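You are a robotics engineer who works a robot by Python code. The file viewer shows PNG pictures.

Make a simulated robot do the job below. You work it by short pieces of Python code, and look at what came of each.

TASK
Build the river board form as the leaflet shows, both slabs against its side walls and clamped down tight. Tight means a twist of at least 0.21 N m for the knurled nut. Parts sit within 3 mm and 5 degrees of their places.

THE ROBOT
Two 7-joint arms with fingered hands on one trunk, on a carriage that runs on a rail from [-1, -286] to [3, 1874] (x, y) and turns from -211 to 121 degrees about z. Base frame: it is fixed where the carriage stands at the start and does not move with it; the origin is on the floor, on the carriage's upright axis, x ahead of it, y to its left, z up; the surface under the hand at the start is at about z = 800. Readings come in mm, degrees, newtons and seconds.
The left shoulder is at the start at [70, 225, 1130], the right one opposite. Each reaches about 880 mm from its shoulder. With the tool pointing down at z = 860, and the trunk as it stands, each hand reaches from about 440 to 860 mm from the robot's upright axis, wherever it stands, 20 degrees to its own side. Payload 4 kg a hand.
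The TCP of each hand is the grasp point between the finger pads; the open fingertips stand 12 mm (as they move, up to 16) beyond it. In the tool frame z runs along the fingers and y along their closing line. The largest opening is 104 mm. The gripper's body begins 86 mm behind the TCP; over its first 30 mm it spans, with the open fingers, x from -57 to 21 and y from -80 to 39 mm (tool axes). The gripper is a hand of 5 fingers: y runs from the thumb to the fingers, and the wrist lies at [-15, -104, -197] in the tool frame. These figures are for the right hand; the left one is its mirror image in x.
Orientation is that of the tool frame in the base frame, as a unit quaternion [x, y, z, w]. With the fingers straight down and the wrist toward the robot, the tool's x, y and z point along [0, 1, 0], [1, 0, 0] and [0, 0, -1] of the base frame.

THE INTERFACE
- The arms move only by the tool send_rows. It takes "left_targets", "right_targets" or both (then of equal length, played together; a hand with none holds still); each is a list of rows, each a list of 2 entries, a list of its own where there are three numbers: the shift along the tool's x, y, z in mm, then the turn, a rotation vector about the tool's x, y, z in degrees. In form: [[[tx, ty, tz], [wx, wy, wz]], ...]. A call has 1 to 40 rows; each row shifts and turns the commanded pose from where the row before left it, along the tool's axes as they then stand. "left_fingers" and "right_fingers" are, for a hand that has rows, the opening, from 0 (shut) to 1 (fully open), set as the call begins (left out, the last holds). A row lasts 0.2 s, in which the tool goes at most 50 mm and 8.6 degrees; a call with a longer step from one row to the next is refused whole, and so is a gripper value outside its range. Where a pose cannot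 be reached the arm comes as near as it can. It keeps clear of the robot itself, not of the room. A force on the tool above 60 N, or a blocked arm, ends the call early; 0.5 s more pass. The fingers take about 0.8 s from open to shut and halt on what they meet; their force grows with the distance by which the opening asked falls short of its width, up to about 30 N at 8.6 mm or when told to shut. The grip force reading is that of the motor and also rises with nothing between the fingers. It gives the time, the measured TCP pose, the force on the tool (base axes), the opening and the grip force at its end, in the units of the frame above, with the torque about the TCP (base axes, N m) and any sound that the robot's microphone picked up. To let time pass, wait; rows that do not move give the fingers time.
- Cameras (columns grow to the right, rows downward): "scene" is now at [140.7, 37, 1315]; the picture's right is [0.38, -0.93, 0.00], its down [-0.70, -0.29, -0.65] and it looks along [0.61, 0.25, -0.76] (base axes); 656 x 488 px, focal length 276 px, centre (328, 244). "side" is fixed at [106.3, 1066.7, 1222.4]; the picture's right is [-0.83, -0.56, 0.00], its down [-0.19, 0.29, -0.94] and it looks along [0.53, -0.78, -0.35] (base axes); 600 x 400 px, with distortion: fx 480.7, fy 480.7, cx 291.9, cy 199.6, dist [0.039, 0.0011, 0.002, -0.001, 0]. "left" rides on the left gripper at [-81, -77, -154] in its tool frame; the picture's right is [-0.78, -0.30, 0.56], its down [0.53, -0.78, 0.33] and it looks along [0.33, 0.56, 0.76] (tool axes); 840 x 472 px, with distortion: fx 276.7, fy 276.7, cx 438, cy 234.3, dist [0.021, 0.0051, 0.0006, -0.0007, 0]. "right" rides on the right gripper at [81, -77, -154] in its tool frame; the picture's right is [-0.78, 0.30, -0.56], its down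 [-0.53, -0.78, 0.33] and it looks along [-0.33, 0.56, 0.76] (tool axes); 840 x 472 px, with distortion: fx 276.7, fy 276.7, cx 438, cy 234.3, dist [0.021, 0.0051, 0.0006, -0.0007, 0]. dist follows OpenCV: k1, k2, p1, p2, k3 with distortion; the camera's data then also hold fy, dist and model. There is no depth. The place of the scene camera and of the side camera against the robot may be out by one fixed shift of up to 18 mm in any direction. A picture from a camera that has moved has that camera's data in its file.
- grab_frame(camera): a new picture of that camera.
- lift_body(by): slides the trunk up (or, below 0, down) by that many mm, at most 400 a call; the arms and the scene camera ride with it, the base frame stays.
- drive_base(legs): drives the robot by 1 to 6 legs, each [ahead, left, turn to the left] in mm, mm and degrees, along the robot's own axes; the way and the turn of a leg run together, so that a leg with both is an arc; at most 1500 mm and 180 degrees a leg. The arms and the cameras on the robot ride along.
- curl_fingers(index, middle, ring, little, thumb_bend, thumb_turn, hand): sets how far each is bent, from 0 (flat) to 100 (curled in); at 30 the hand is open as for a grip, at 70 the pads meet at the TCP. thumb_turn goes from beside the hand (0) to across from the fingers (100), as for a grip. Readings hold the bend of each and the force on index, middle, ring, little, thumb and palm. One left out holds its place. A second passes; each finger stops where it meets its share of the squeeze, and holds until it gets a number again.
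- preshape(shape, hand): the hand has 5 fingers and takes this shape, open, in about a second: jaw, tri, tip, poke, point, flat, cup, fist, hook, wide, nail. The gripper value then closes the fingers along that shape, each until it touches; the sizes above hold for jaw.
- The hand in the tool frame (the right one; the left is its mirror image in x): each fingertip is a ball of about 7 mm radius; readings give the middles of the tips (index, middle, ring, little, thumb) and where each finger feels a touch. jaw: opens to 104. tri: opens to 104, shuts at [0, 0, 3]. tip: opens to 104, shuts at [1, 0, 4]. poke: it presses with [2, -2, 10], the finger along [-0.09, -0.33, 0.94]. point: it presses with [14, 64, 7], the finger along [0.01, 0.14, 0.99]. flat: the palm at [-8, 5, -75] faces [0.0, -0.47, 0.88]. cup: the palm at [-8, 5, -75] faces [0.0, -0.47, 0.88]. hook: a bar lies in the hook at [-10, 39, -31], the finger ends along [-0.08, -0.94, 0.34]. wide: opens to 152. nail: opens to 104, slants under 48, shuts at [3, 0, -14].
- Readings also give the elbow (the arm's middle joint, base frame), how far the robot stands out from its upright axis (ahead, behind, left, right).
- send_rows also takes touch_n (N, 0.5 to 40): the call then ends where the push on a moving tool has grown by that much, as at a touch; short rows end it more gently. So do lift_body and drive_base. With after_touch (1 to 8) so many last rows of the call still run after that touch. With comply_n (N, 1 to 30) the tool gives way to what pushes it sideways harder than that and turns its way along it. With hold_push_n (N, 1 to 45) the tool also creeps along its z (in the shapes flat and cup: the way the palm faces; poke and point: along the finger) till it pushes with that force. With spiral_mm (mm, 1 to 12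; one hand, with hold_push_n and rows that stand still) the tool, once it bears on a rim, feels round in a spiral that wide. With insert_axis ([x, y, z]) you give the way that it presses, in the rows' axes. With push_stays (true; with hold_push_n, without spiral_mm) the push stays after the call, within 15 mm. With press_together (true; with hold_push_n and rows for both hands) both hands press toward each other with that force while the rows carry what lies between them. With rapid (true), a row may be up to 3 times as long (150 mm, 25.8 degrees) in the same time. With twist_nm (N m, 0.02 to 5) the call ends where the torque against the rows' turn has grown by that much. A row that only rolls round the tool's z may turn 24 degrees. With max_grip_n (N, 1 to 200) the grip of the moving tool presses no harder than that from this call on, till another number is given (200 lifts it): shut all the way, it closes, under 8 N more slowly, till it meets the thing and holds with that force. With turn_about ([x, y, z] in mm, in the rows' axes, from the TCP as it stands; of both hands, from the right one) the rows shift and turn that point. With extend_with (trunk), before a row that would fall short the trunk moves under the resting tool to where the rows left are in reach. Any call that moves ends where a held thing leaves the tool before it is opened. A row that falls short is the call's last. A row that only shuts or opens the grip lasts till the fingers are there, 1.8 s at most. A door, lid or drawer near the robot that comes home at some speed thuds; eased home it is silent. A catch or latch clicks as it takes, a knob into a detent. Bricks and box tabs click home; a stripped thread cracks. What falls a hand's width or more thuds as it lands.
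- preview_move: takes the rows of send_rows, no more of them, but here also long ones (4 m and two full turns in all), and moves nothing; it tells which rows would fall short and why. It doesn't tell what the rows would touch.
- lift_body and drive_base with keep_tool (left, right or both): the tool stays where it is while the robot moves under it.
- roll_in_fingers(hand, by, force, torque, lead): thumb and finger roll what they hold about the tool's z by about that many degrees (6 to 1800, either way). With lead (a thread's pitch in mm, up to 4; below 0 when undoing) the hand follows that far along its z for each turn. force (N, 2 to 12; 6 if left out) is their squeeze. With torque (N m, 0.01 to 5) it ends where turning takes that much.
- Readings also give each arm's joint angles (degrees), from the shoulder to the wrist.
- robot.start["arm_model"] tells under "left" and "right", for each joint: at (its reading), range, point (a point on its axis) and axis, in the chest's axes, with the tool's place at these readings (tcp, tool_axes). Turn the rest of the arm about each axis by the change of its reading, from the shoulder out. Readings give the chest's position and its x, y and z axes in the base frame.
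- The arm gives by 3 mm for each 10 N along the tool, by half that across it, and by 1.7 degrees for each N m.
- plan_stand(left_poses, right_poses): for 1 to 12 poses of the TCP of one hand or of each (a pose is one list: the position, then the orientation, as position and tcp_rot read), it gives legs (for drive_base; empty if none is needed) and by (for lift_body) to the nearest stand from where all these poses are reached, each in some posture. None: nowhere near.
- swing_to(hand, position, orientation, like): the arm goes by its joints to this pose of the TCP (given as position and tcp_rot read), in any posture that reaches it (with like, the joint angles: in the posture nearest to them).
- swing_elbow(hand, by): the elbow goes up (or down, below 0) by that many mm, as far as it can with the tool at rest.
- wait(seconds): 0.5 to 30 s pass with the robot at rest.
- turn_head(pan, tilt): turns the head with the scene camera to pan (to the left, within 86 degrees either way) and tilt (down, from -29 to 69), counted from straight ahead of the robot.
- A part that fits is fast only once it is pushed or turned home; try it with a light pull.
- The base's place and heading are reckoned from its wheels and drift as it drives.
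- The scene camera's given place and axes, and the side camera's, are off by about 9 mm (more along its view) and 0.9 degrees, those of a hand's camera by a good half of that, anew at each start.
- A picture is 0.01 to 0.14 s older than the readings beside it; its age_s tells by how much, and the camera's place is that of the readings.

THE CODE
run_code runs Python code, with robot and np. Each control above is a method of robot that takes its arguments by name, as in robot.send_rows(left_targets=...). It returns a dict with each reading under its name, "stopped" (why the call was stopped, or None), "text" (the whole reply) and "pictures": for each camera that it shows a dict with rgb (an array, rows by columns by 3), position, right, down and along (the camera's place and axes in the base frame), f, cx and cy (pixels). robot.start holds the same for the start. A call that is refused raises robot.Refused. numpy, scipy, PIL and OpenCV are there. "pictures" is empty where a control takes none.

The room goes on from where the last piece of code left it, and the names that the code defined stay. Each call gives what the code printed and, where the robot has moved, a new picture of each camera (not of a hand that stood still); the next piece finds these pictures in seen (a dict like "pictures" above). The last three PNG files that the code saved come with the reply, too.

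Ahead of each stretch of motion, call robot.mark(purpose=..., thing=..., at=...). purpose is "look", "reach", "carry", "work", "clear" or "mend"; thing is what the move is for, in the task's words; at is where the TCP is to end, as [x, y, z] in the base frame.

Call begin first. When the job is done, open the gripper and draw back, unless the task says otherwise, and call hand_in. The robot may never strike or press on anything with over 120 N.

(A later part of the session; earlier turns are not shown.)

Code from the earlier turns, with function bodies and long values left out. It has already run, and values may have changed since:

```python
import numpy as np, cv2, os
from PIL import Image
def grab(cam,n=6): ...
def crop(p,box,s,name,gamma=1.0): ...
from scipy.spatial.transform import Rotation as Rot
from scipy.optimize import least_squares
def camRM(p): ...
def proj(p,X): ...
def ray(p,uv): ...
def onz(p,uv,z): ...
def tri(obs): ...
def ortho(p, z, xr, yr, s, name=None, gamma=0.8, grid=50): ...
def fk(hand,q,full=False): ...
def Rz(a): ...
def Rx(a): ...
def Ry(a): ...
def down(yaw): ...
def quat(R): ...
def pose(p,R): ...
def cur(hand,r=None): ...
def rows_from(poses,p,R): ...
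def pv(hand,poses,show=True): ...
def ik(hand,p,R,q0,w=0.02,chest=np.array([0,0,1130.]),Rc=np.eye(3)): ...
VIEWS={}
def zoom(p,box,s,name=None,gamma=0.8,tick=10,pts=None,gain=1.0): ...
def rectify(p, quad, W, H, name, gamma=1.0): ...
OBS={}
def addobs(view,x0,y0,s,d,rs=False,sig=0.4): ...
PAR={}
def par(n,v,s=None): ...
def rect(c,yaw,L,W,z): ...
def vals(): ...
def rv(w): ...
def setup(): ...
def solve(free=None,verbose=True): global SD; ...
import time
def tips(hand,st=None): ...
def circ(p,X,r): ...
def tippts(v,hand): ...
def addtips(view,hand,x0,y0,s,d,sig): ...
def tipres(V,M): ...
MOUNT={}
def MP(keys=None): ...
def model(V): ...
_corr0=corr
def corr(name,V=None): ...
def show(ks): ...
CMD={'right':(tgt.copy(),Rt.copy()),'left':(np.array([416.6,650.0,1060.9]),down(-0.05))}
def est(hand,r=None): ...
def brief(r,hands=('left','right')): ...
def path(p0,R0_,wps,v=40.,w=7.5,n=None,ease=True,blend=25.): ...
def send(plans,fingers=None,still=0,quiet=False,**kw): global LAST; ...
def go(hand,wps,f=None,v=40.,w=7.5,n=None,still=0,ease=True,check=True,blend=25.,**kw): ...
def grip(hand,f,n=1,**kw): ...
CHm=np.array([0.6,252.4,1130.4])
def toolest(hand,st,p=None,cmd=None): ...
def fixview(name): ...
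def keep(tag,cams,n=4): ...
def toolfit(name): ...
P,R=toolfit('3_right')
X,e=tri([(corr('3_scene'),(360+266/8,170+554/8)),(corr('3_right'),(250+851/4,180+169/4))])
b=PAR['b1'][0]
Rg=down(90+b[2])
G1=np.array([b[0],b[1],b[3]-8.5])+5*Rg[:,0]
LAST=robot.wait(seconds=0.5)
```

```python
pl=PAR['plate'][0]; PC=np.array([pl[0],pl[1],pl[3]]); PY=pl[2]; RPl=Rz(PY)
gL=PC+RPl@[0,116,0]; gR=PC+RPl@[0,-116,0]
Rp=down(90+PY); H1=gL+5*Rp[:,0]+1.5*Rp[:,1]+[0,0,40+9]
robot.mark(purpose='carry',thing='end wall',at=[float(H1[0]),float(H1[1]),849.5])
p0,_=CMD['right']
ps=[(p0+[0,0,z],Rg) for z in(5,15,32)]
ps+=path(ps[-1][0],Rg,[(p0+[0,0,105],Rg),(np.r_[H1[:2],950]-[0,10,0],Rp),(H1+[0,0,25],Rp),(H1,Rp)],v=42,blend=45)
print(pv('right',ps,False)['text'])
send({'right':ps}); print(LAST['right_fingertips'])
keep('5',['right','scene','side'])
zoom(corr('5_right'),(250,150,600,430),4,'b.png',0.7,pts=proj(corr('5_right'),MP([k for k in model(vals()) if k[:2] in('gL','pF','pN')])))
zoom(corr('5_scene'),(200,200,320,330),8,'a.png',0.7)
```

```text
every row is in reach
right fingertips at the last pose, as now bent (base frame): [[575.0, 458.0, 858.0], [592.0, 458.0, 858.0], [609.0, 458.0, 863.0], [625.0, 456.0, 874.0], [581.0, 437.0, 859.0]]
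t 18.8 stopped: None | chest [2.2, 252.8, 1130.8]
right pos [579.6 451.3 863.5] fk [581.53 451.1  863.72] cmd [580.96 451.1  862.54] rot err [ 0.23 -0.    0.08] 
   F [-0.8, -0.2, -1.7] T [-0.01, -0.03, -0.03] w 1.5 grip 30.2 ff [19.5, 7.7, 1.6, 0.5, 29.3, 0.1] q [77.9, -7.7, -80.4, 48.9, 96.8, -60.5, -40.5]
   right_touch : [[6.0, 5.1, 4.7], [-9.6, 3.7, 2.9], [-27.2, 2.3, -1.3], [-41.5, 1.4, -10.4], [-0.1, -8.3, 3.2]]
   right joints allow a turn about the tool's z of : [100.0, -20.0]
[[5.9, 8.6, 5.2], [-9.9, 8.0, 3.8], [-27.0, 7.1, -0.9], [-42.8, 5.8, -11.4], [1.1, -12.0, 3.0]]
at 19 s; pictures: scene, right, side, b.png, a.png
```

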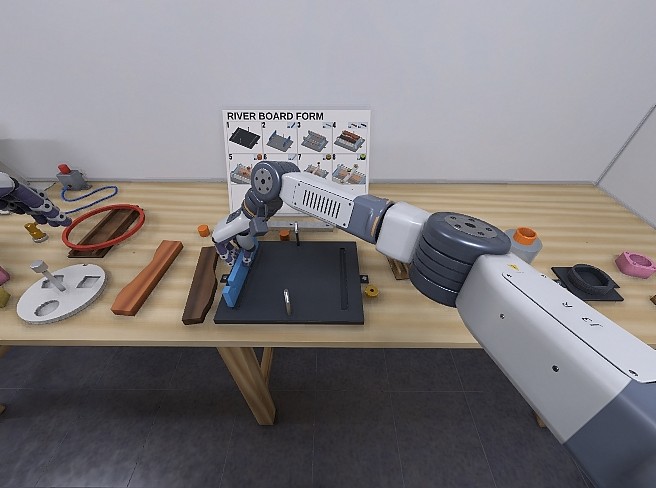

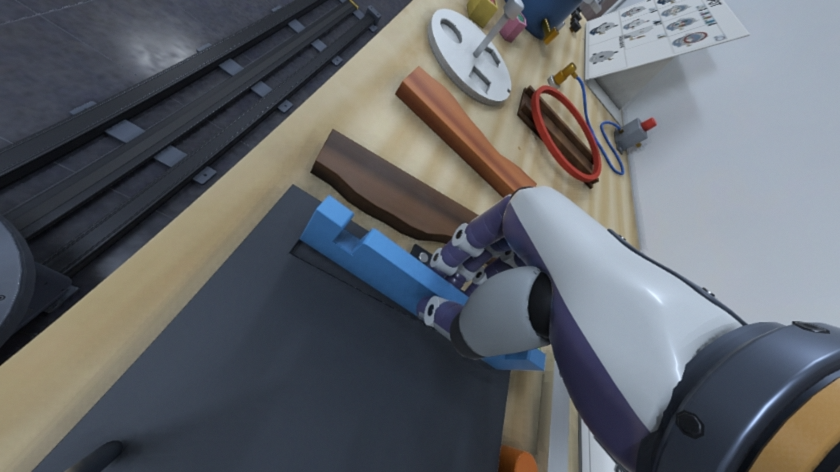

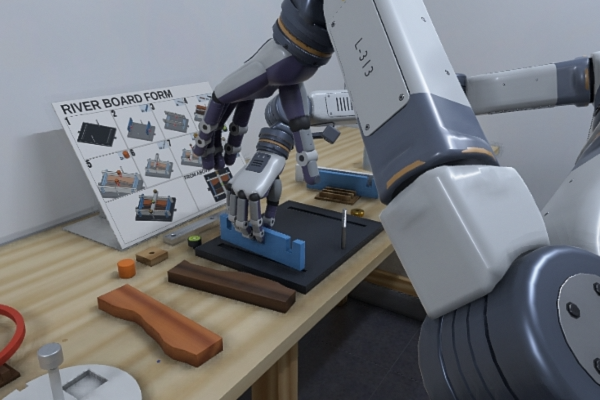

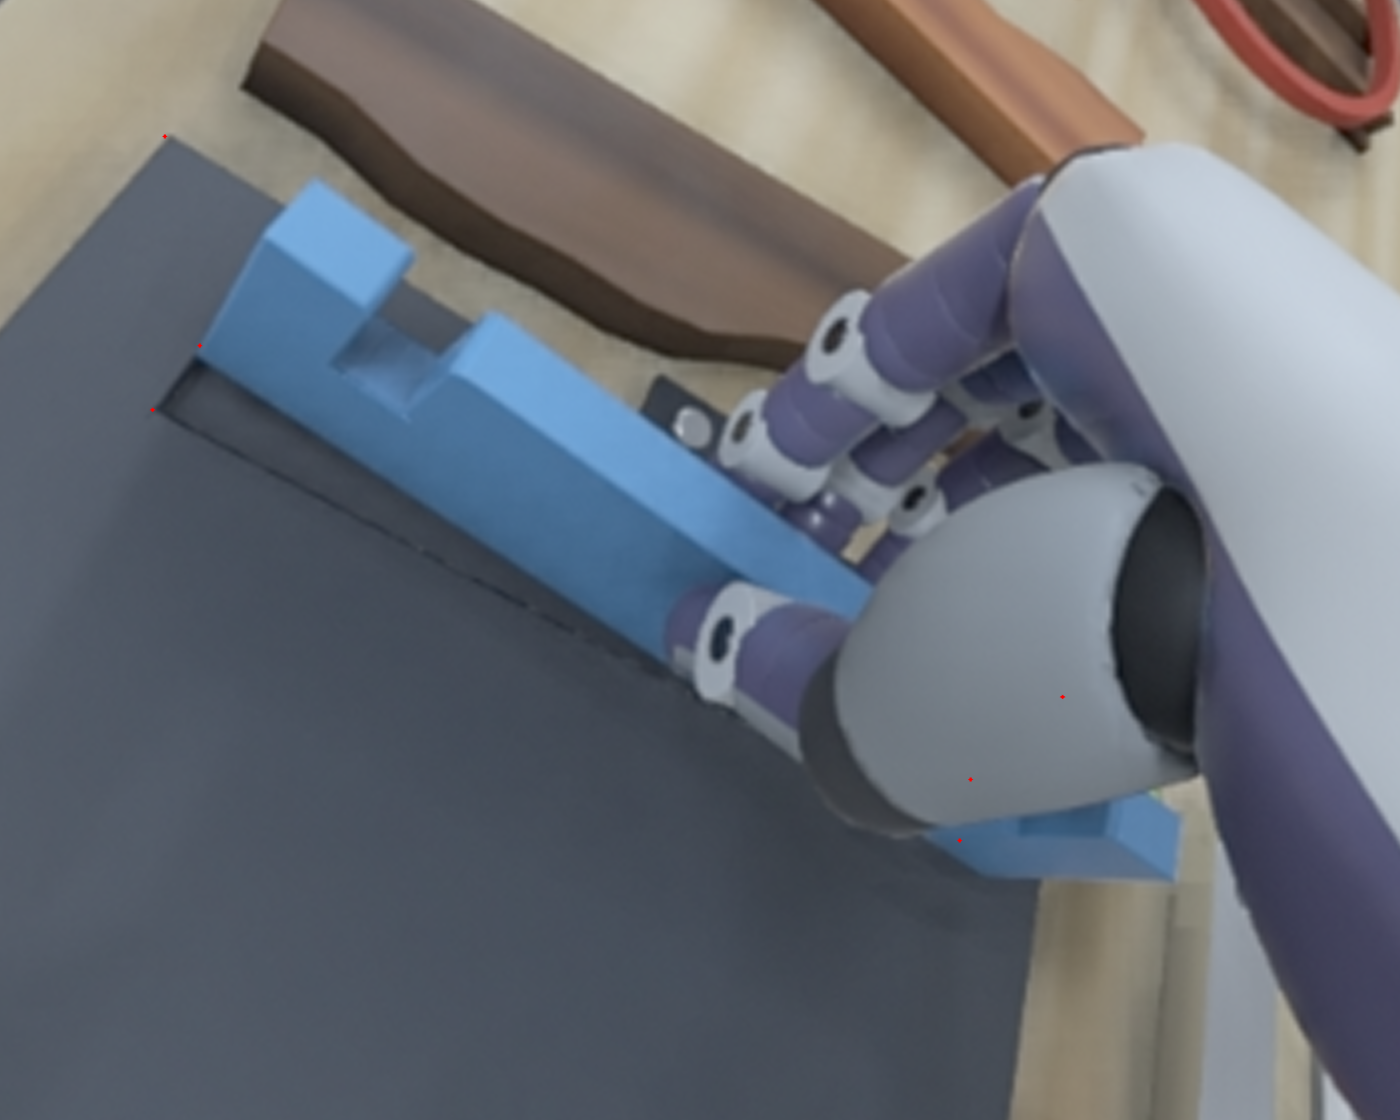

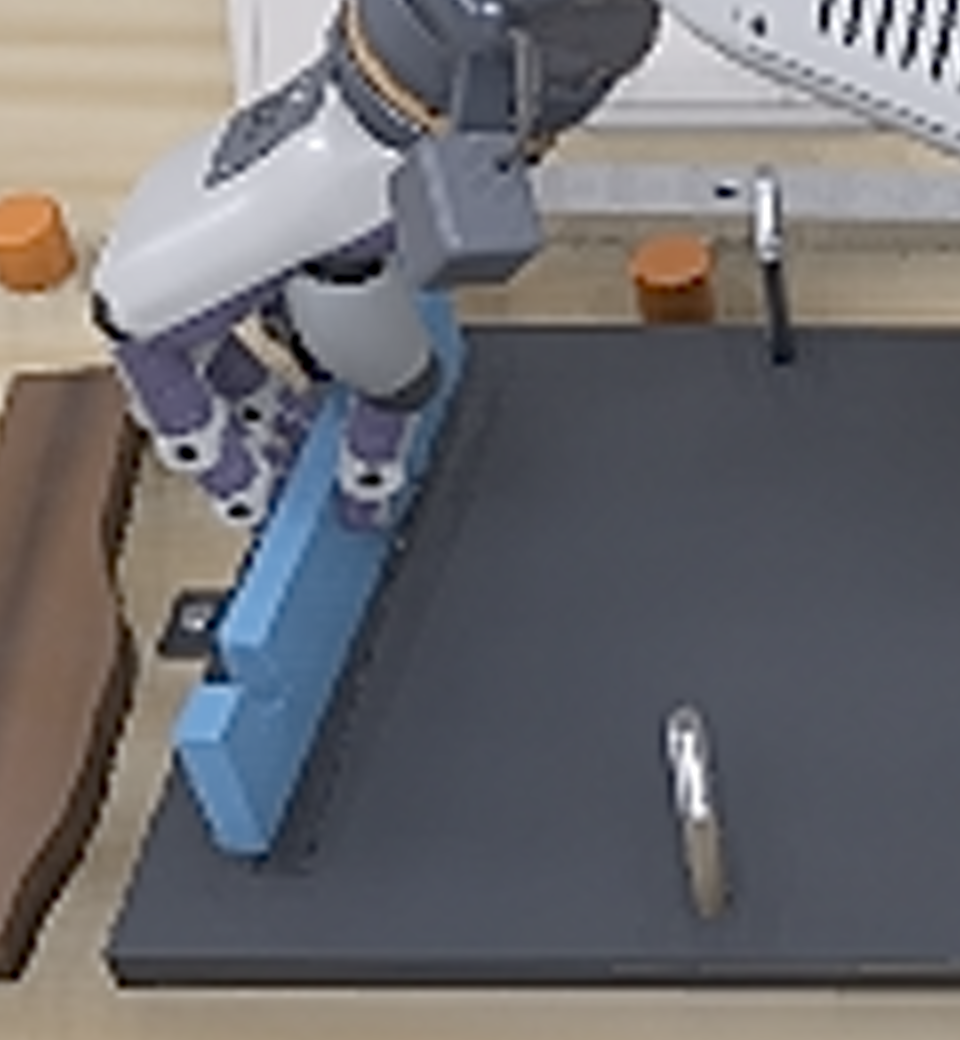

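```python
from scipy.ndimage import map_coordinates, gaussian_filter
def T6(x): return np.array(x[:3],float), Rz(x[5])@Ry(x[4])@Rx(x[3])
def prism(poly,t):
    # poly in (x,z), thickness t along y
    E=[];n=len(poly)
    for i in range(n):
        (x0,z0),(x1,z1)=poly[i],poly[(i+1)%n]
        for y in(-t/2,t/2): E.append(([x0,y,z0],[x1,y,z1]))
        E.append(([x0,-t/2,z0],[x0,t/2,z0]))
    return np.array(E,float)
def boxe(lo,hi):
    E=prism([(lo[0],lo[2]),(hi[0],lo[2]),(hi[0],hi[2]),(lo[0],hi[2])],hi[1]-lo[1]); E[...,1]+=(hi[1]+lo[1])/2; return E
def shp_blue(V):  # origin: middle of the top face
    L,t=V['bdim']; ni,no,nd,h=V['bnotch']; l=L/2
    E=prism([(-l,-h),(l,-h),(l,0),(no,0),(no,-nd),(ni,-nd),(ni,0),(-ni,0),(-ni,-nd),(-no,-nd),(-no,0),(-l,0)],t)
    B=[([-l,-t/2,-h],[l,t/2,-nd]),([-ni,-t/2,-h],[ni,t/2,0]),([no,-t/2,-h],[l,t/2,0]),([-l,-t/2,-h],[-no,t/2,0])]
    return E,B
def shp_white(V):
    L,t,h=V['wdim']; ni,no,nd=V['wnotch']; l=L/2; u=-h+nd
    E=prism([(-l,0),(l,0),(l,-h),(no,-h),(no,u),(ni,u),(ni,-h),(-ni,-h),(-ni,u),(-no,u),(-no,-h),(-l,-h)],t)
    B=[([-l,-t/2,u],[l,t/2,0]),([-ni,-t/2,-h],[ni,t/2,0]),([no,-t/2,-h],[l,t/2,0]),([-l,-t/2,-h],[-no,t/2,0])]
    return E,B
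def shp_plate(V):
    a,b=V['pdim']/2; gy,gw,gl=V['groove']; h=V['plate'][3]-V['zt'][0]
    E=[e for e in boxe([-a,-b,-h],[a,b,0])]
    for s in(1,-1): E+=[e for e in boxe([-gl/2,s*gy-gw/2,-4],[gl/2,s*gy+gw/2,0]) if e[:,2].min()>-1]
    return np.array(E),[([-a,-b,-h],[a,b,0])]
OBJ={'plate':(shp_plate,lambda V:(np.array([V['plate'][0],V['plate'][1],V['plate'][3]]),Rz(V['plate'][2])))}
for nm in('b1','b2'): OBJ[nm]=(shp_blue,lambda V,nm=nm:(V[nm][[0,1,3]],Rz(V[nm][2])))
OBJ['w1']=(shp_white,lambda V:(V['w1'][[0,1,3]],Rz(V['w1'][2])))
OBJ['w2']=(shp_white,lambda V:(V['w2'][[0,1,3]]+Rz(V['w2'][2])@[0,-V['wdim'][2]/2,-V['wdim'][1]/2],Rz(V['w2'][2])@Rx(90)))
def newobj(nm,shp,x,sig=[20,20,20,10,10,10]):
    PAR.pop('o_'+nm,None); par('o_'+nm,x,sig); OBJ[nm]=(shp,lambda V,nm=nm:T6(V['o_'+nm]))
def wedges(nm,V):
    E,B=OBJ[nm][0](V); c,R=OBJ[nm][1](V); return E@R.T+c
def hidden(o,X,objs,V):
    hid=np.zeros(len(X),bool)
    for nm in objs:
        E,B=OBJ[nm][0](V); c,R=OBJ[nm][1](V); a=(o-c)@R; d=(X-c)@R-a
        for lo,hi in B:
            lo=np.array(lo)+0.12; hi=np.array(hi)-0.12
            with np.errstate(all='ignore'):
                t0=(lo-a)/d; t1=(hi-a)/d
            tn=np.minimum(t0,t1).max(1); tf=np.maximum(t0,t1).min(1); hid|=(tn<tf)&(tn<1)&(tf>0)
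    return hid
EOBS={}
def polymask(p,polys):
    m=np.zeros(p['rgb'].shape[:2],np.uint8)
    for q in polys: cv2.fillPoly(m,[np.round(np.array(q)).astype(np.int32)],1)
    return m>0
def measure(view,objs,occl=(),polys=None,R=3.,thr=3.,step=3.,sig=0.45,sel=None):
    V=vals(); p=corr(view,V); H,W=p['rgb'].shape[:2]
    if polys is not None: VIEWS[view]['polys']=polys
    mask=polymask(p,VIEWS[view].get('polys',[])); img=gaussian_filter(p['rgb'],(0.5,0.5,0)); allo=list(objs)+list(occl)
    # all visible edge samples, to drop those that lie close beside another edge
    samp=[]
    for nm in allo:
        for i,(A,B) in enumerate(wedges(nm,V)):
            a,b=proj(p,np.array([A,B])); 
            if min(a[0],b[0])<-5e3: continue
            L=np.linalg.norm(b-a); n=int(min(L,900)/1.0)
            if n<2: continue
            t=(np.arange(n)+0.5)/n; X=A+t[:,None]*(B-A); ok=~hidden(p['position'],X,allo,V)
            samp.append((nm,i,A,B,t[ok],proj(p,X[ok]),L))
    allp=np.concatenate([s[5] for s in samp]); ids=np.concatenate([np.full(len(s[5]),k) for k,s in enumerate(samp)])
    from scipy.spatial import cKDTree
    tree=cKDTree(allp); offs=np.arange(-R-1,R+1.01,0.25)
    for nm in objs: EOBS.pop((view,nm),None)
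    out={}
    for k,(nm,i,A,B,t,uv,L) in enumerate(samp):
        if nm not in objs or (sel and not sel(nm,i)): continue
        for tt,u in list(zip(t,uv))[1::int(step)]:
            if not(5<u[0]<W-6 and 5<u[1]<H-6) or mask[int(round(u[1])),int(round(u[0]))]: continue
            if (ids[tree.query_ball_point(u,2.2)]!=k).any(): continue
            d=proj(p,A+(tt+1e-3)*(B-A))-u; d/=np.linalg.norm(d); nn=np.array([-d[1],d[0]])
            g=u+offs[:,None,None]*nn+np.array([-1,0,1.])[None,:,None]*d
            pr=np.stack([map_coordinates(img[...,c],[g[...,1],g[...,0]],order=1).mean(1) for c in range(3)],-1)
            gr=np.linalg.norm(pr[4:]-pr[:-4],axis=1); o=offs[2:-2]; gr=np.convolve(gr,[.25,.5,.25],'same')
            pk=[j for j in range(2,len(gr)-2) if gr[j]>=gr[j-1] and gr[j]>gr[j+1] and gr[j]>thr]
            if not pk: continue
            j=max(pk,key=lambda j:np.sqrt(gr[j])*np.exp(-0.5*(o[j]/(0.6*R))**2)); den=gr[j-1]-2*gr[j]+gr[j+1]
            off=o[j]+0.25*0.5*(gr[j-1]-gr[j+1])/den
            out.setdefault(nm,[]).append((i,tt,*(u+off*nn),*nn,sig*(1+6/gr[j])))
    for nm,l in out.items(): EOBS[(view,nm)]=np.array(l)
def eres(view,nm,V,p=None,E=None):
    a=EOBS[(view,nm)]; E=wedges(nm,V) if E is None else E; i=a[:,0].astype(int); X=E[i,0]+a[:,1:2]*(E[i,1]-E[i,0])
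    return ((proj(p or corr(view,V),X)-a[:,2:4])*a[:,4:6]).sum(1)
def rob(e): return np.sign(e)*np.sqrt(2.25*np.log1p(e*e/2.25))
def solve2(free,views,usepts=True,extra=(),verbose=True):
    names=[k for k in free if k in PAR]; idx={};n=0
    for k in names: idx[k]=slice(n,n+len(PAR[k][0])); n+=len(PAR[k][0])
    byv={}
    if usepts:
        for (v,k),(uv,s) in OBS.items():
            if v in views: byv.setdefault(v,[]).append((k,uv,s))
    byv={v:([a[0] for a in l],np.array([a[1] for a in l]),np.array([a[2] for a in l])[:,None]) for v,l in byv.items()}
    ek=[k for k in EOBS if k[0] in views]
    def f(x):
        V=vals(); V.update({k:x[idx[k]] for k in names}); res=[]; C={v:corr(v,V) for v in views}; M=model(V) if byv else None
        Es={nm:wedges(nm,V) for nm in {k[1] for k in ek}}
        for v,(ks,uv,s) in byv.items(): res.append(rob(((proj(C[v],np.array([M[k] for k in ks]))-uv)/s).ravel()))
        for v,nm in ek: res.append(0.6*rob(eres(v,nm,V,C[v],Es[nm])/EOBS[(v,nm)][:,6]))
        for k in names:
            if PAR[k][2] is not None: res.append((V[k]-PAR[k][1])/PAR[k][2])
        for g in extra: res.append(np.atleast_1d(g(V,M)))
        return np.concatenate(res)
    s=least_squares(f,np.concatenate([PAR[k][0] for k in names]),method='trf',max_nfev=25,x_scale='jac')
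    sd=np.sqrt(np.diag(np.linalg.pinv(s.jac.T@s.jac)))
    for k in names: PAR[k][0]=s.x[idx[k]]; SD[k]=sd[idx[k]]
    if verbose:
        V=vals(); print(' | '.join('%s/%s n%d med%.2f'%(v,nm,len(EOBS[(v,nm)]),np.median(np.abs(eres(v,nm,V)))) for v,nm in ek))
def overlay(view,objs,box,s,name=None,gamma=0.7,meas=True,occl=()):
    V=vals(); p=corr(view,V); a=zoom(p,box,s,None,gamma); allo=list(objs)+list(occl)
    for nm in objs:
        for A,B in wedges(nm,V):
            uv=proj(p,np.array([A,B])); n=max(2,int(min(np.linalg.norm(uv[1]-uv[0]),900)*s/7)); X=A+np.linspace(0,1,n)[:,None]*(B-A)
            for u,v in proj(p,X[~hidden(p['position'],X,allo,V)]):
                if abs(u)<3e3 and abs(v)<3e3: cv2.circle(a,(int((u-box[0])*s*16),int((v-box[1])*s*16)),14,(255,0,0),-1,cv2.LINE_AA,4)
        if meas and (view,nm) in EOBS:
            for u,v in EOBS[(view,nm)][:,2:4]: cv2.circle(a,(int((u-box[0])*s*16),int((v-box[1])*s*16)),18,(0,255,0),-1,cv2.LINE_AA,4)
    if name: Image.fromarray(a).save(name)
    return a
def vpar(view): par('v_'+view,np.zeros(6),[.6,.6,.6,.06,.06,.06])
# corner picks of a posed object, in its own frame
def pickfit(nm,picks):
    def f(x):
        c,R=T6(x); return np.concatenate([proj(corr(v),c+R@np.array(X,float))-np.array(uv) for v,X,uv in picks]+[(x-PAR['o_'+nm][1])/PAR['o_'+nm][2]*0.5])
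    s=least_squares(f,PAR['o_'+nm][0]); PAR['o_'+nm][0]=s.x; print(nm,s.x,'res',np.abs(s.fun).max().round(2))
Z=lambda x0,y0,s:(lambda i,j:(x0+i/s,y0+j/s))
z=Z(250,150,4); z2=Z(200,200,8); l=94.5
newobj('h5',shp_blue,[586,449.6,871,0,0,-3])
pickfit('h5',[('5_right',[-l,6,0],z(316,177)),('5_right',[-l,-6,0],z(265,237)),('5_right',[-l,-6,-48],z(197,356)),('5_right',[l,-6,0],z(1175,881)),('5_right',[l,6,0],z(1180,815)),('5_right',[l,-6,-48],z(985,877)),('5_scene',[-l,6,0],z2(175,741)),('5_scene',[-l,-6,0],z2(226,741)),('5_scene',[-l,-6,-48],z2(268,855))])
HANDR=[(420,275),(430,245),(445,232),(465,207),(505,190),(540,182),(840,182),(840,472),(560,472),(552,353),(478,364),(455,350),(414,325),(411,297),(430,290),(464,295),(466,300)]
VIEWS['5_right']['polys']=[HANDR,[(60,435),(130,435),(130,472),(60,472)]]; VIEWS['5_scene']['polys']=[[z2(*q) for q in [(80,280),(330,0),(700,0),(560,290),(450,300),(440,400),(405,540),(330,545),(330,390),(300,420),(260,545),(200,530)]],[(280,280),(296,280),(296,318),(280,318)],[(380,180),(656,180),(656,488),(380,488)]]
VIEWS['5_side']['same']='0_side'; VIEWS['5_side']['polys']=[[(222,150),(285,150),(282,225),(270,246),(250,243),(226,228)],[(375,100),(600,100),(600,400),(375,400)]]
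vpar('5_right')
for R_ in(3,2):
    for v in('5_right','5_scene','5_side'): measure(v,['h5','plate'] if v=='5_right' else ['h5'],occl=[] if v=='5_right' else ['plate'],R=R_)
    solve2(['o_h5','v_5_right'],['5_right','5_scene','5_side']); show(['o_h5','v_5_right'])
overlay('5_right',['h5','plate'],(250,150,600,430),4,'a.png')
Image.fromarray(np.hstack([overlay('5_scene',['h5','plate'],(205,225,275,330),8),overlay('5_side',['h5','plate'],(190,190,330,295),8)])).save('b.png')
```

```text
h5 [585.11 450.11 871.35  -1.24  -1.29  -5.26] res 1.02
5_right/h5 n152 med0.13 | 5_right/plate n125 med0.23 | 5_scene/h5 n25 med0.16 | 5_side/h5 n43 med0.21
o_h5 [584.69 449.92 871.68  -0.8   -0.59  -4.93] +- [0.25 0.19 0.26 0.18 0.2  0.11]
v_5_right [-0.18  0.5  -0.96  0.01  0.02  0.01] +- [0.28 0.25 0.27 0.06 0.05 0.06]
5_right/h5 n156 med0.12 | 5_right/plate n126 med0.23 | 5_scene/h5 n26 med0.17 | 5_side/h5 n42 med0.21
o_h5 [584.74 449.91 871.73  -0.8   -0.55  -4.91] +- [0.24 0.19 0.26 0.18 0.19 0.11]
v_5_right [-0.19  0.51 -0.96  0.01  0.02  0.01] +- [0.28 0.25 0.27 0.06 0.05 0.06]
at 19 s; pictures: a.png, b.png
```

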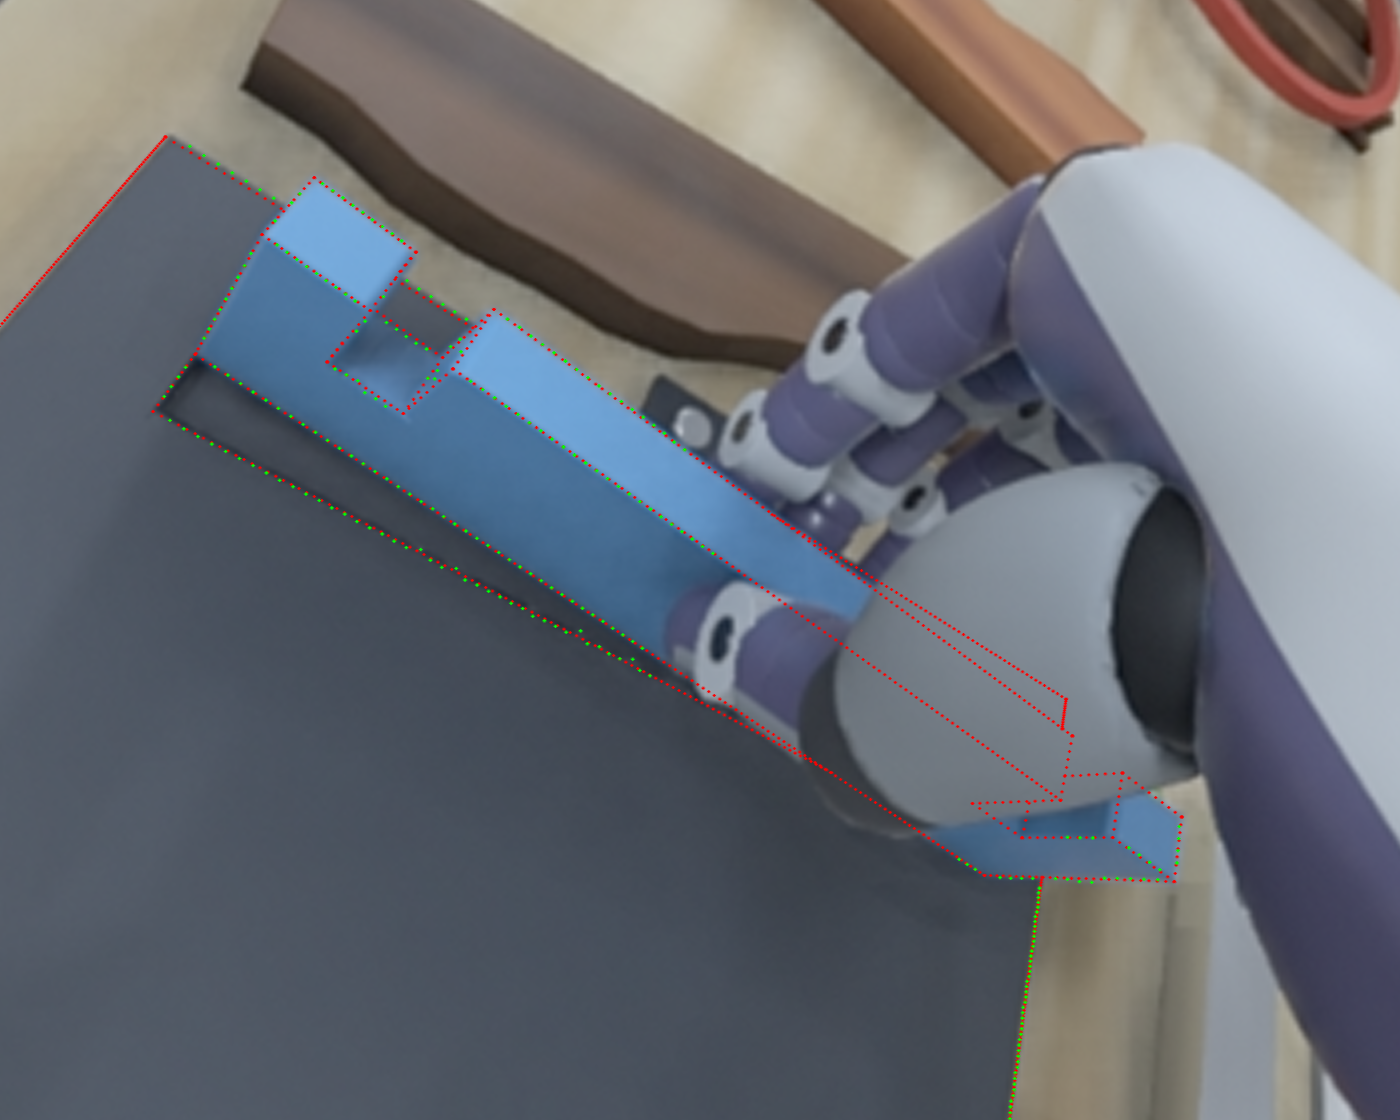

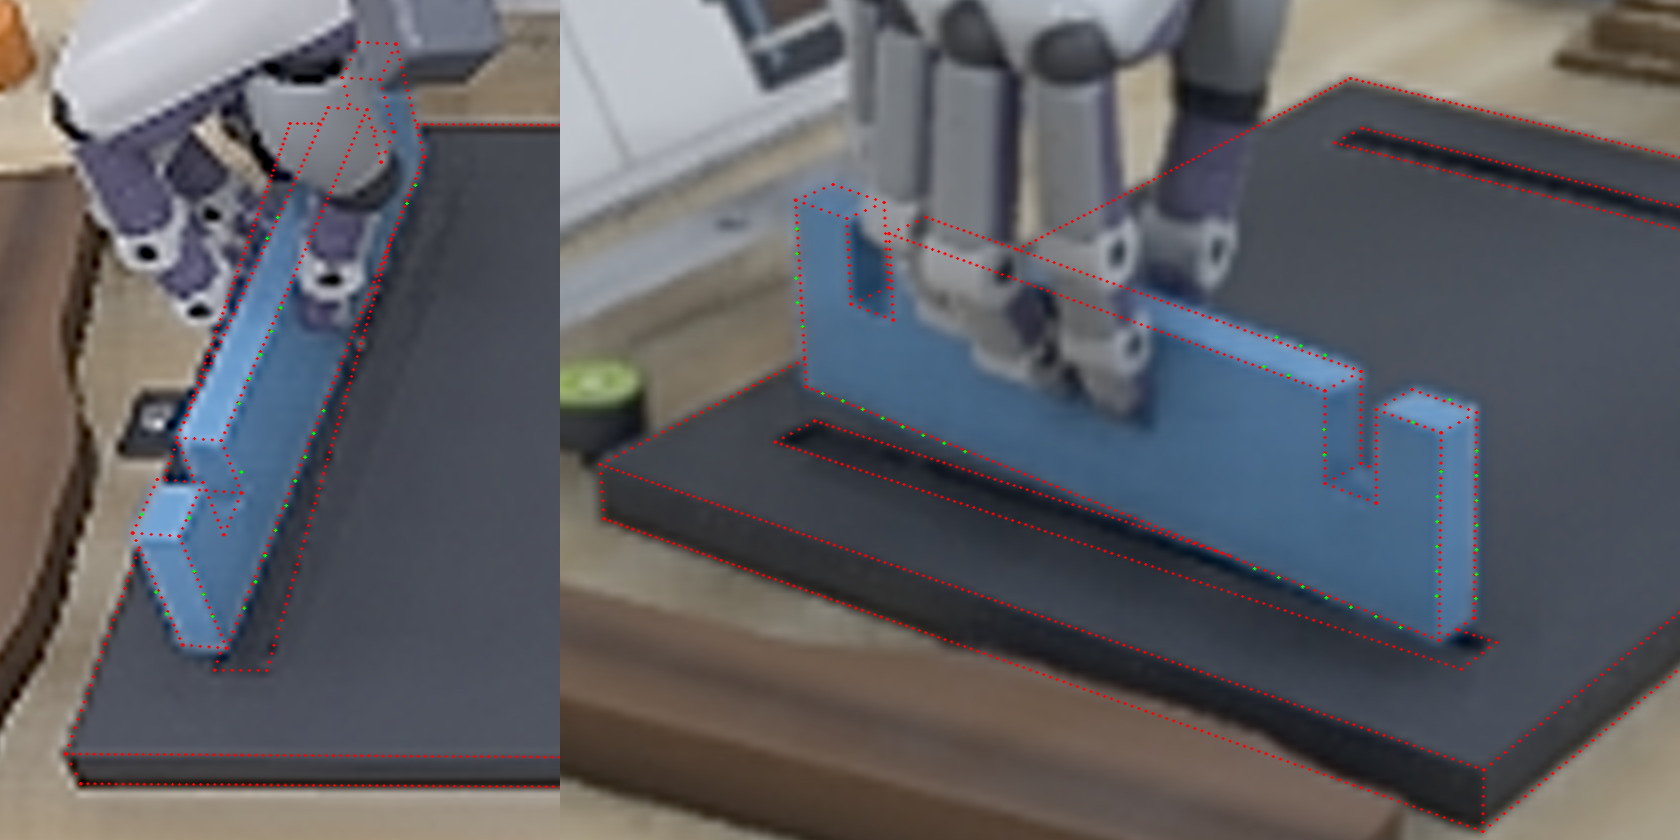

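```python
OPENR=[(385,410),(388,375),(445,335),(470,290),(520,268),(500,252),(470,252),(438,228),(445,205),(505,188),(545,182),(840,182),(840,472),(560,472),(552,355),(480,380),(415,408)]
OPENL=[(503,395),(495,360),(440,318),(420,275),(372,252),(410,245),(445,222),(430,195),(385,172),(335,170),(0,170),(0,472),(280,472),(345,335),(405,362),(470,395)]
for v in('0_right','1_right','2_right'): VIEWS[v]['polys']=[OPENR]
for v in('0_left','1_left'): VIEWS[v]['polys']=[OPENL]
for v in('3_right','4_right'): VIEWS[v]['polys']=[HANDR]
vpar('4_right')
GV=['0_right','1_right','2_right','3_right','4_right','5_right','0_left','1_left','0_scene','1_scene','0_side']
def remeasure(R_):
    for v in GV:
        if v=='5_right': measure(v,['plate','h5'],R=R_,step=4)
        elif v=='4_right': measure(v,['plate','b2','w1'],occl=['b1'],R=R_,step=4)
        else: measure(v,['plate','b1','b2','w1','w2'],R=R_,step=4)
t=time.time()
for R_ in(2,1.6):
    remeasure(R_)
    solve2([k for k in PAR],GV+['5_scene','5_side'],extra=[tipres],verbose=(R_<2))
print(time.time()-t)
show(['m_left','m_right','plate','pdim','groove','stud','zt','b1','b2','bdim','bnotch','w1','w2','wdim','wnotch','o_h5']+[k for k in PAR if k.startswith('v_')])
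```

```text
5_scene/h5 n26 med0.22 | 5_side/h5 n42 med0.15 | 0_right/plate n267 med0.17 | 0_right/b1 n55 med0.13 | 0_right/b2 n48 med0.11 | 0_right/w1 n45 med0.08 | 0_right/w2 n54 med0.08 | 1_right/plate n355 med0.18 | 1_right/b1 n63 med0.13 | 1_right/b2 n38 med0.21 | 1_right/w1 n57 med0.13 | 1_right/w2 n47 med0.15 | 2_right/plate n290 med0.08 | 2_right/b1 n125 med0.10 | 2_right/b2 n115 med0.12 | 2_right/w1 n102 med0.08 | 3_right/plate n294 med0.17 | 3_right/b1 n95 med0.11 | 3_right/b2 n208 med0.16 | 3_right/w1 n103 med0.08 | 4_right/plate n308 med0.20 | 4_right/b2 n239 med0.25 | 4_right/w1 n97 med0.06 | 5_right/plate n94 med0.25 | 5_right/h5 n117 med0.10 | 0_left/plate n329 med0.17 | 0_left/b1 n132 med0.38 | 0_left/b2 n100 med0.35 | 0_left/w1 n4 med0.14 | 1_left/plate n302 med0.22 | 0_scene/plate n151 med0.13 | 0_scene/b1 n10 med0.14 | 0_scene/b2 n26 med0.17 | 0_scene/w1 n55 med0.13 | 0_scene/w2 n65 med0.12 | 1_scene/plate n195 med0.20 | 1_scene/b1 n29 med0.11 | 1_scene/b2 n25 med0.03 | 1_scene/w1 n54 med0.09 | 1_scene/w2 n79 med0.08 | 0_side/plate n213 med0.14 | 0_side/b1 n20 med0.43 | 0_side/w1 n6 med0.29 | 0_side/w2 n12 med0.21
24.614773273468018
m_left [-5.67  1.61  1.64 -0.14 -0.27  0.22] +- [0.57 0.53 0.77 0.08 0.08 0.07]
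m_right [-1.54 -5.12  1.87 -0.66  0.54 -0.13] +- [0.33 0.37 0.53 0.06 0.04 0.06]
plate [586.01 333.38  -0.17 814.5 ] +- [0.39 0.35 0.07 0.53]
pdim [243.62 309.3 ] +- [0.29 0.34]
groove [115.95  14.03 191.63] +- [0.13 0.1  0.29]
stud [105.56 892.52] +- [0.21 0.57]
zt [800.21] +- [0.55]
b1 [633.97  78.41   9.42 854.73] +- [0.45 0.37 0.09 0.53]
b2 [640.34  39.03   9.39 854.72] +- [0.48 0.39 0.08 0.54]
bdim [189.15  11.93] +- [0.29 0.04]
bnotch [64.15 77.61 22.17 48.48] +- [0.12 0.14 0.28 0.24]
w1 [647.21  -0.49   9.37 850.44] +- [0.52 0.42 0.07 0.59]
w2 [ 605.43 -100.68   12.39  811.82] +- [0.63 0.52 0.1  0.72]
wdim [289.79  12.02  45.  ] +- [0.47 0.14 0.22]
wnotch [109.77 122.42  22.64] +- [0.31 0.35 0.37]
o_h5 [584.96 449.46 872.86  -0.49  -0.68  -5.03] +- [0.48 0.43 0.56 0.23 0.2  0.14]
v_1_right [-0.27  0.49  0.38  0.02 -0.02 -0.01] +- [0.45 0.47 0.34 0.04 0.05 0.03]
v_1_left [-0.12 -0.43  0.03  0.    0.04 -0.03] +- [0.5  0.49 0.5  0.05 0.05 0.05]
v_0_left [ 0.07 -0.04 -0.09 -0.02 -0.03  0.02] +- [0.51 0.53 0.47 0.05 0.05 0.05]
v_1_scene [ 0.4   0.51 -0.11 -0.01 -0.    0.01] +- [0.84 0.85 0.75 0.06 0.07 0.07]
v_0_right [ 0.04  0.27  0.11  0.    0.02 -0.02] +- [0.52 0.53 0.38 0.05 0.05 0.05]
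v_0_scene [-0.38 -0.56  0.    0.01  0.01 -0.01] +- [0.84 0.85 0.75 0.06 0.07 0.07]
v_2_right [-0.05  0.28  0.15 -0.02  0.03  0.02] +- [0.35 0.33 0.29 0.04 0.05 0.03]
v_3_right [ 0.03 -0.13 -0.15  0.01 -0.04  0.01] +- [0.34 0.32 0.29 0.04 0.05 0.03]
v_5_right [ 0.18  0.12 -0.27  0.   -0.02  0.01] +- [0.43 0.4  0.37 0.06 0.05 0.06]
v_4_right [ 0.11 -0.17 -0.35 -0.01 -0.   -0.01] +- [0.34 0.32 0.3  0.04 0.05 0.03]
at 19 s; pictures: none, as the robot has not moved
```

```python
def plateframe():
    pl=PAR['plate'][0]; return np.array([pl[0],pl[1],pl[3]]),Rz(pl[2])
PC,RPl=plateframe()
def retarget(hand,nm,c2,R2):
    c,R=T6(PAR['o_'+nm][0]); D=R2@R.T; p,Rt=CMD[hand]
    return c2+D@(p-c),D@Rt
def to6(c,R):
    z_,y_,x_=Rot.from_matrix(R).as_euler('ZYX',degrees=True); return np.r_[c,x_,y_,z_]
def carried(nm,old,new):
    c,R=T6(PAR['o_'+nm][0]); D=new[1]@old[1].T; return to6(new[0]+D@(c-old[0]),D@R)
def refit(nm,tag,cams,statics=('plate',),Rs=(3,2),verbose=True):
    vs=[tag+'_'+c for c in cams]
    for v in vs:
        if VIEWS[v]['cam'] in('left','right'): vpar(v)
        if VIEWS[v]['cam']=='side': VIEWS[v]['same']='0_side'
    nms=[nm] if isinstance(nm,str) else list(nm)
    for R_ in Rs:
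        for v in vs:
            if VIEWS[v]['cam'] in('left','right'): measure(v,nms+list(statics),R=R_)
            else: measure(v,nms,occl=list(statics),R=R_)
        solve2(['o_'+n for n in nms]+['v_'+v for v in vs],vs,verbose=verbose and R_==Rs[-1])
    if verbose: show(['o_'+n for n in nms]+['v_'+v for v in vs if 'v_'+v in PAR])
    for n in nms:
        c,R=T6(PAR['o_'+n][0]); print(n,'in plate frame',to6(RPl.T@(c-PC),RPl.T@R))
cL=PC+RPl@[0,116,44.5]
old=CMD['right']; T=retarget('right','h5',cL+[0,0,6.5],RPl)
go('right',[T],n=3)
newobj('h6',shp_blue,carried('h5',old,CMD['right']))
keep('6',['right','scene','side'])
for c in('right','scene','side'): VIEWS['6_'+c]['polys']=VIEWS['5_'+c]['polys']
refit('h6','6',['right','scene','side'])
overlay('6_right',['h6','plate'],(270,170,570,400),4,'a.png',meas=False);
```

```text
t 19.9 stopped: None | chest [0.3, 253.2, 1128.4]
right pos [580.8 450.6 855.7] fk [581.45 450.46 854.31] cmd [582.1  450.77 855.23] rot err [0.16 0.04 0.02] 
   F [0.0, -0.5, -1.4] T [-0.01, 0.0, -0.03] w 1.5 grip 29.7 ff [19.4, 7.7, 1.6, 0.5, 29.3, 0.1] q [79.0, -9.6, -83.4, 43.1, 104.8, -61.6, -50.0]
   right_touch : [[6.2, 5.1, 4.5], [-9.9, 3.0, 4.0], [-26.6, 1.7, -0.9], [-41.9, 0.6, -10.0], [-0.4, -7.5, 3.3]]
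   right joints allow a turn about the tool's z of : [110.0, -10.0]
6_right/h6 n114 med0.14 | 6_right/plate n110 med0.09 | 6_scene/h6 n22 med0.33 | 6_side/h6 n34 med0.14
o_h6 [586.77 448.49 864.91  -0.91  -0.17  -0.22] +- [0.31 0.21 0.29 0.41 0.22 0.13]
v_6_right [ 0.47 -0.6   0.44 -0.03 -0.06  0.  ] +- [0.34 0.28 0.32 0.05 0.05 0.06]
h6 in plate frame [  0.42 115.11  50.41  -0.91  -0.17  -0.05]
at 20 s; pictures: scene, right, side, a.png
```

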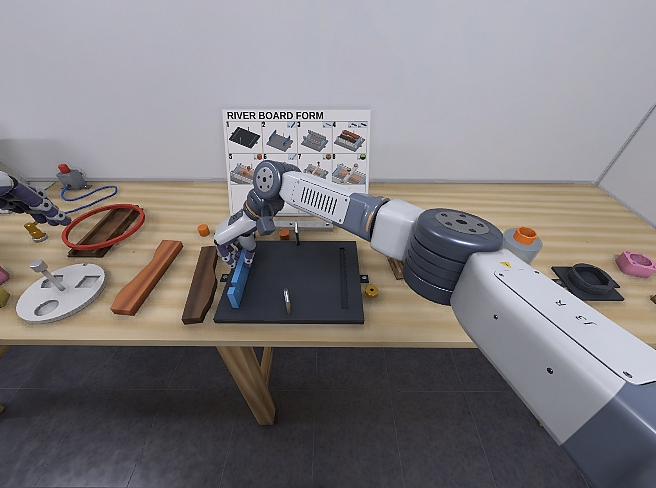

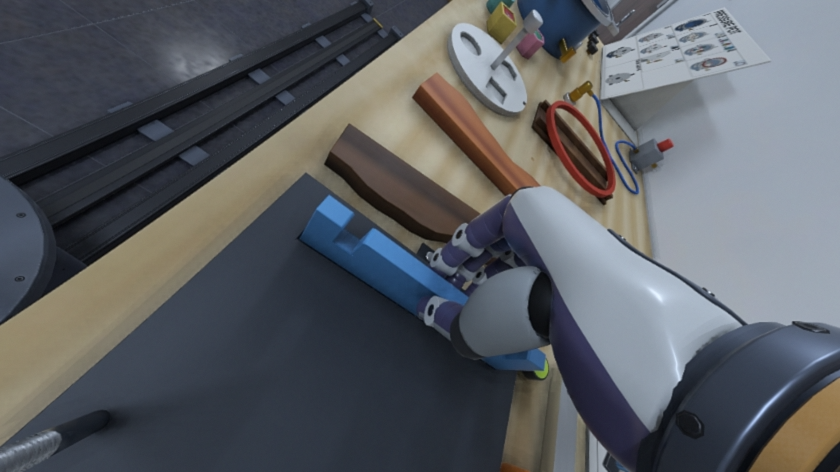

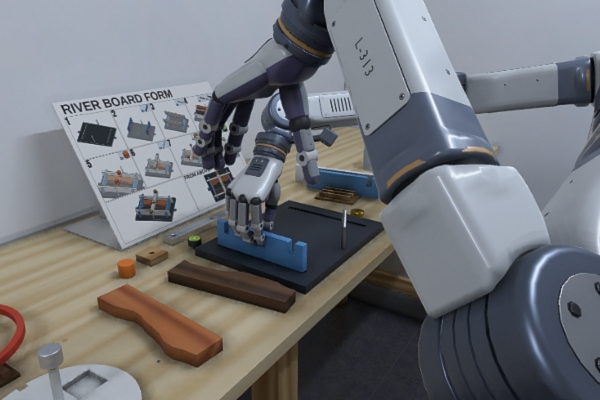

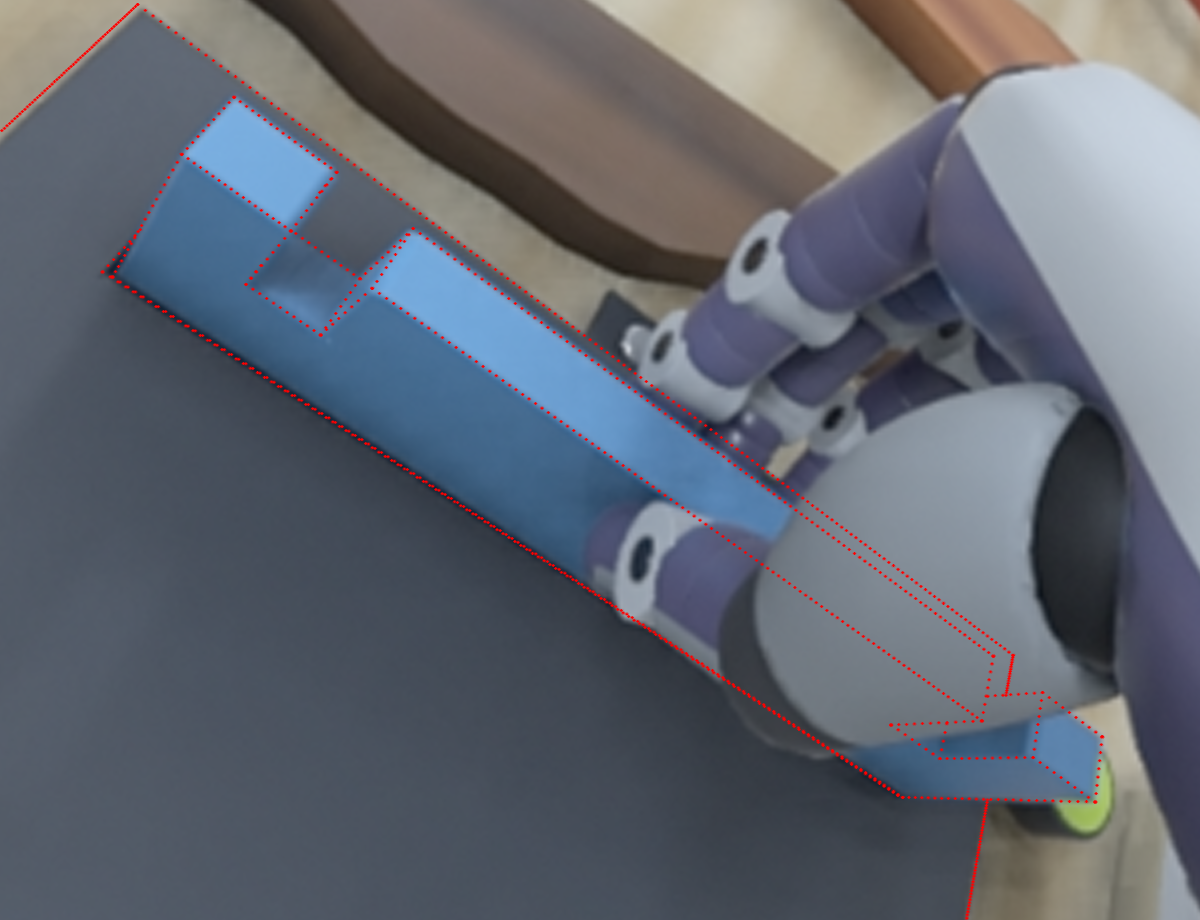

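```python
def corr(name,V=None):
    V=V or vals(); p=VIEWS[name]
    if 'same' in p:
        q=_corr0(p['same'],V); q['rgb']=p['rgb']; q['state']=p['state']
        if p['cam']=='scene':
            dz=p['position'][2]-VIEWS['1_scene']['position'][2]; dz=0.5*dz+0.5*(p['state']['chest position'][2]-1130.4)
            q['position']=q['position']+[0,0,dz]
            if 'v_'+name in V:
                e=V['v_'+name]; q['position']=q['position']+e[:3]; q['right'],q['down'],q['along']=camRM(q)@rv(e[3:]).T
        return q
    return _corr0(name,V)
def refit(nm,tag,cams,statics=('plate',),Rs=(3,2),verbose=True):
    vs=[tag+'_'+c for c in cams]
    for v in vs:
        if VIEWS[v]['cam'] in('left','right'): vpar(v)
        if VIEWS[v]['cam']=='scene': par('v_'+v,np.zeros(6),[.5,.5,.7,.04,.04,.04])
        if VIEWS[v]['cam']=='side': VIEWS[v]['same']='0_side'
    nms=[nm] if isinstance(nm,str) else list(nm)
    for R_ in Rs:
        for v in vs:
            if VIEWS[v]['cam']!='side': measure(v,nms+list(statics),R=R_)
            else: measure(v,nms,occl=list(statics),R=R_)
        solve2(['o_'+n for n in nms]+['v_'+v for v in vs],vs,verbose=verbose and R_==Rs[-1])
    if verbose: show(['o_'+n for n in nms]+['v_'+v for v in vs if 'v_'+v in PAR])
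    for n in nms:
        c,R=T6(PAR['o_'+n][0]); print(n,'in plate frame',to6(RPl.T@(c-PC),RPl.T@R))
print([ (k,VIEWS[k]['position']) for k in VIEWS if k.endswith('scene')])
refit('h6','6',['right','scene','side'])
c,R=T6(PAR['o_h6'][0])
for x in(-94.5,94.5): print(RPl.T@(c+R@[x,0,-48.5]-PC))
```

```text
[('0_scene', array([ 140.7,   37. , 1315. ])), ('1_scene', array([ 157.5,  252.8, 1327.9])), ('2_scene', array([ 157.5,  252.7, 1328.1])), ('3_scene', array([ 157.5,  252.7, 1327. ])), ('4_scene', array([ 157.6,  252.9, 1326.9])), ('5_scene', array([ 157.6,  252.6, 1328.8])), ('6_scene', array([ 157.5,  252.7, 1327.3]))]
6_right/h6 n113 med0.14 | 6_right/plate n109 med0.08 | 6_scene/h6 n22 med0.10 | 6_scene/plate n207 med0.18 | 6_side/h6 n33 med0.18
o_h6 [586.82 448.42 864.91  -0.93  -0.14  -0.21] +- [0.31 0.21 0.29 0.41 0.21 0.13]
v_6_right [ 0.51 -0.68  0.42 -0.02 -0.06 -0.  ] +- [0.34 0.28 0.32 0.05 0.05 0.06]
v_6_scene [ 0.13 -0.17  0.24  0.   -0.02 -0.02] +- [0.36 0.36 0.5  0.03 0.03 0.03]
h6 in plate frame [  0.48 115.04  50.41  -0.93  -0.14  -0.04]
[-93.9  114.32   1.69]
[ 95.1  114.19   2.15]
at 20 s; pictures: none, as the robot has not moved
```

```python
T=retarget('right','h6',cL+[0,-0.2,5.6],RPl@Rx(-0.2))
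ps=[T]+[(T[0]-[0,0,d],T[1]) for d in(1.5,3,4.5,6,7.5,9)]
send({'right':ps},touch_n=6); print(LAST['text'][:300])
```

```text
t 22.1 stopped: stopped in row 7 (right hand): the force on the tool changed by as much as was asked; the commanded pose now lies on the row's line, as far along as the tool got | chest [0.1, 253.1, 1128.4]
right pos [579.9 451.8 850.1] fk [580.93 451.63 849.04] cmd [581.6  451.66 845.96] rot err [-0.21 -0.32 -0.02] 
   F [-0.3, 0.0, 0.3] T [-0.01, 0.0, -0.02] w 1.5 grip 30.3 ff [20.2, 7.6, 3.1, 1.1, 31.9, 0.1] q [78.2, -9.7, -83.0, 42.8, 104.5, -61.2, -50.7]
   right_touch : [[5.9, 5.6, 5.1], [-9.8, 3.7, 4.4], [-27.3, 2.2, 0.1], [-41.9, 2.0, -9.9], [0.3, -7.9, 2.5]]
   right joints allow a turn about the tool's z of : [110.0, -10.0]
   stopped in row 7 (right hand) : the force on the tool changed by as much as was asked; the commanded pose now lies on the row's line, as far along as the tool got
time_s: 22.1
left_position: [416.6, 650.9, 1060.6]
left_tcp_rot: [0.707, 0.707, 0.0, 0.0]
left_force: [0.1, 0.3, 0.5]
left_wrist_torque: [0.01, -0.02, 0.01]
left_width: 103.4
left_finger_force: 0.0
left_shape: jaw
left_bend: [30.0, 30.0, 30.0, 30.0, 30.0, 97.0]
left_finger forces: [0.0, 0.1, 0.0, 0.
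at 22 s; pictures: scene, right, side
```

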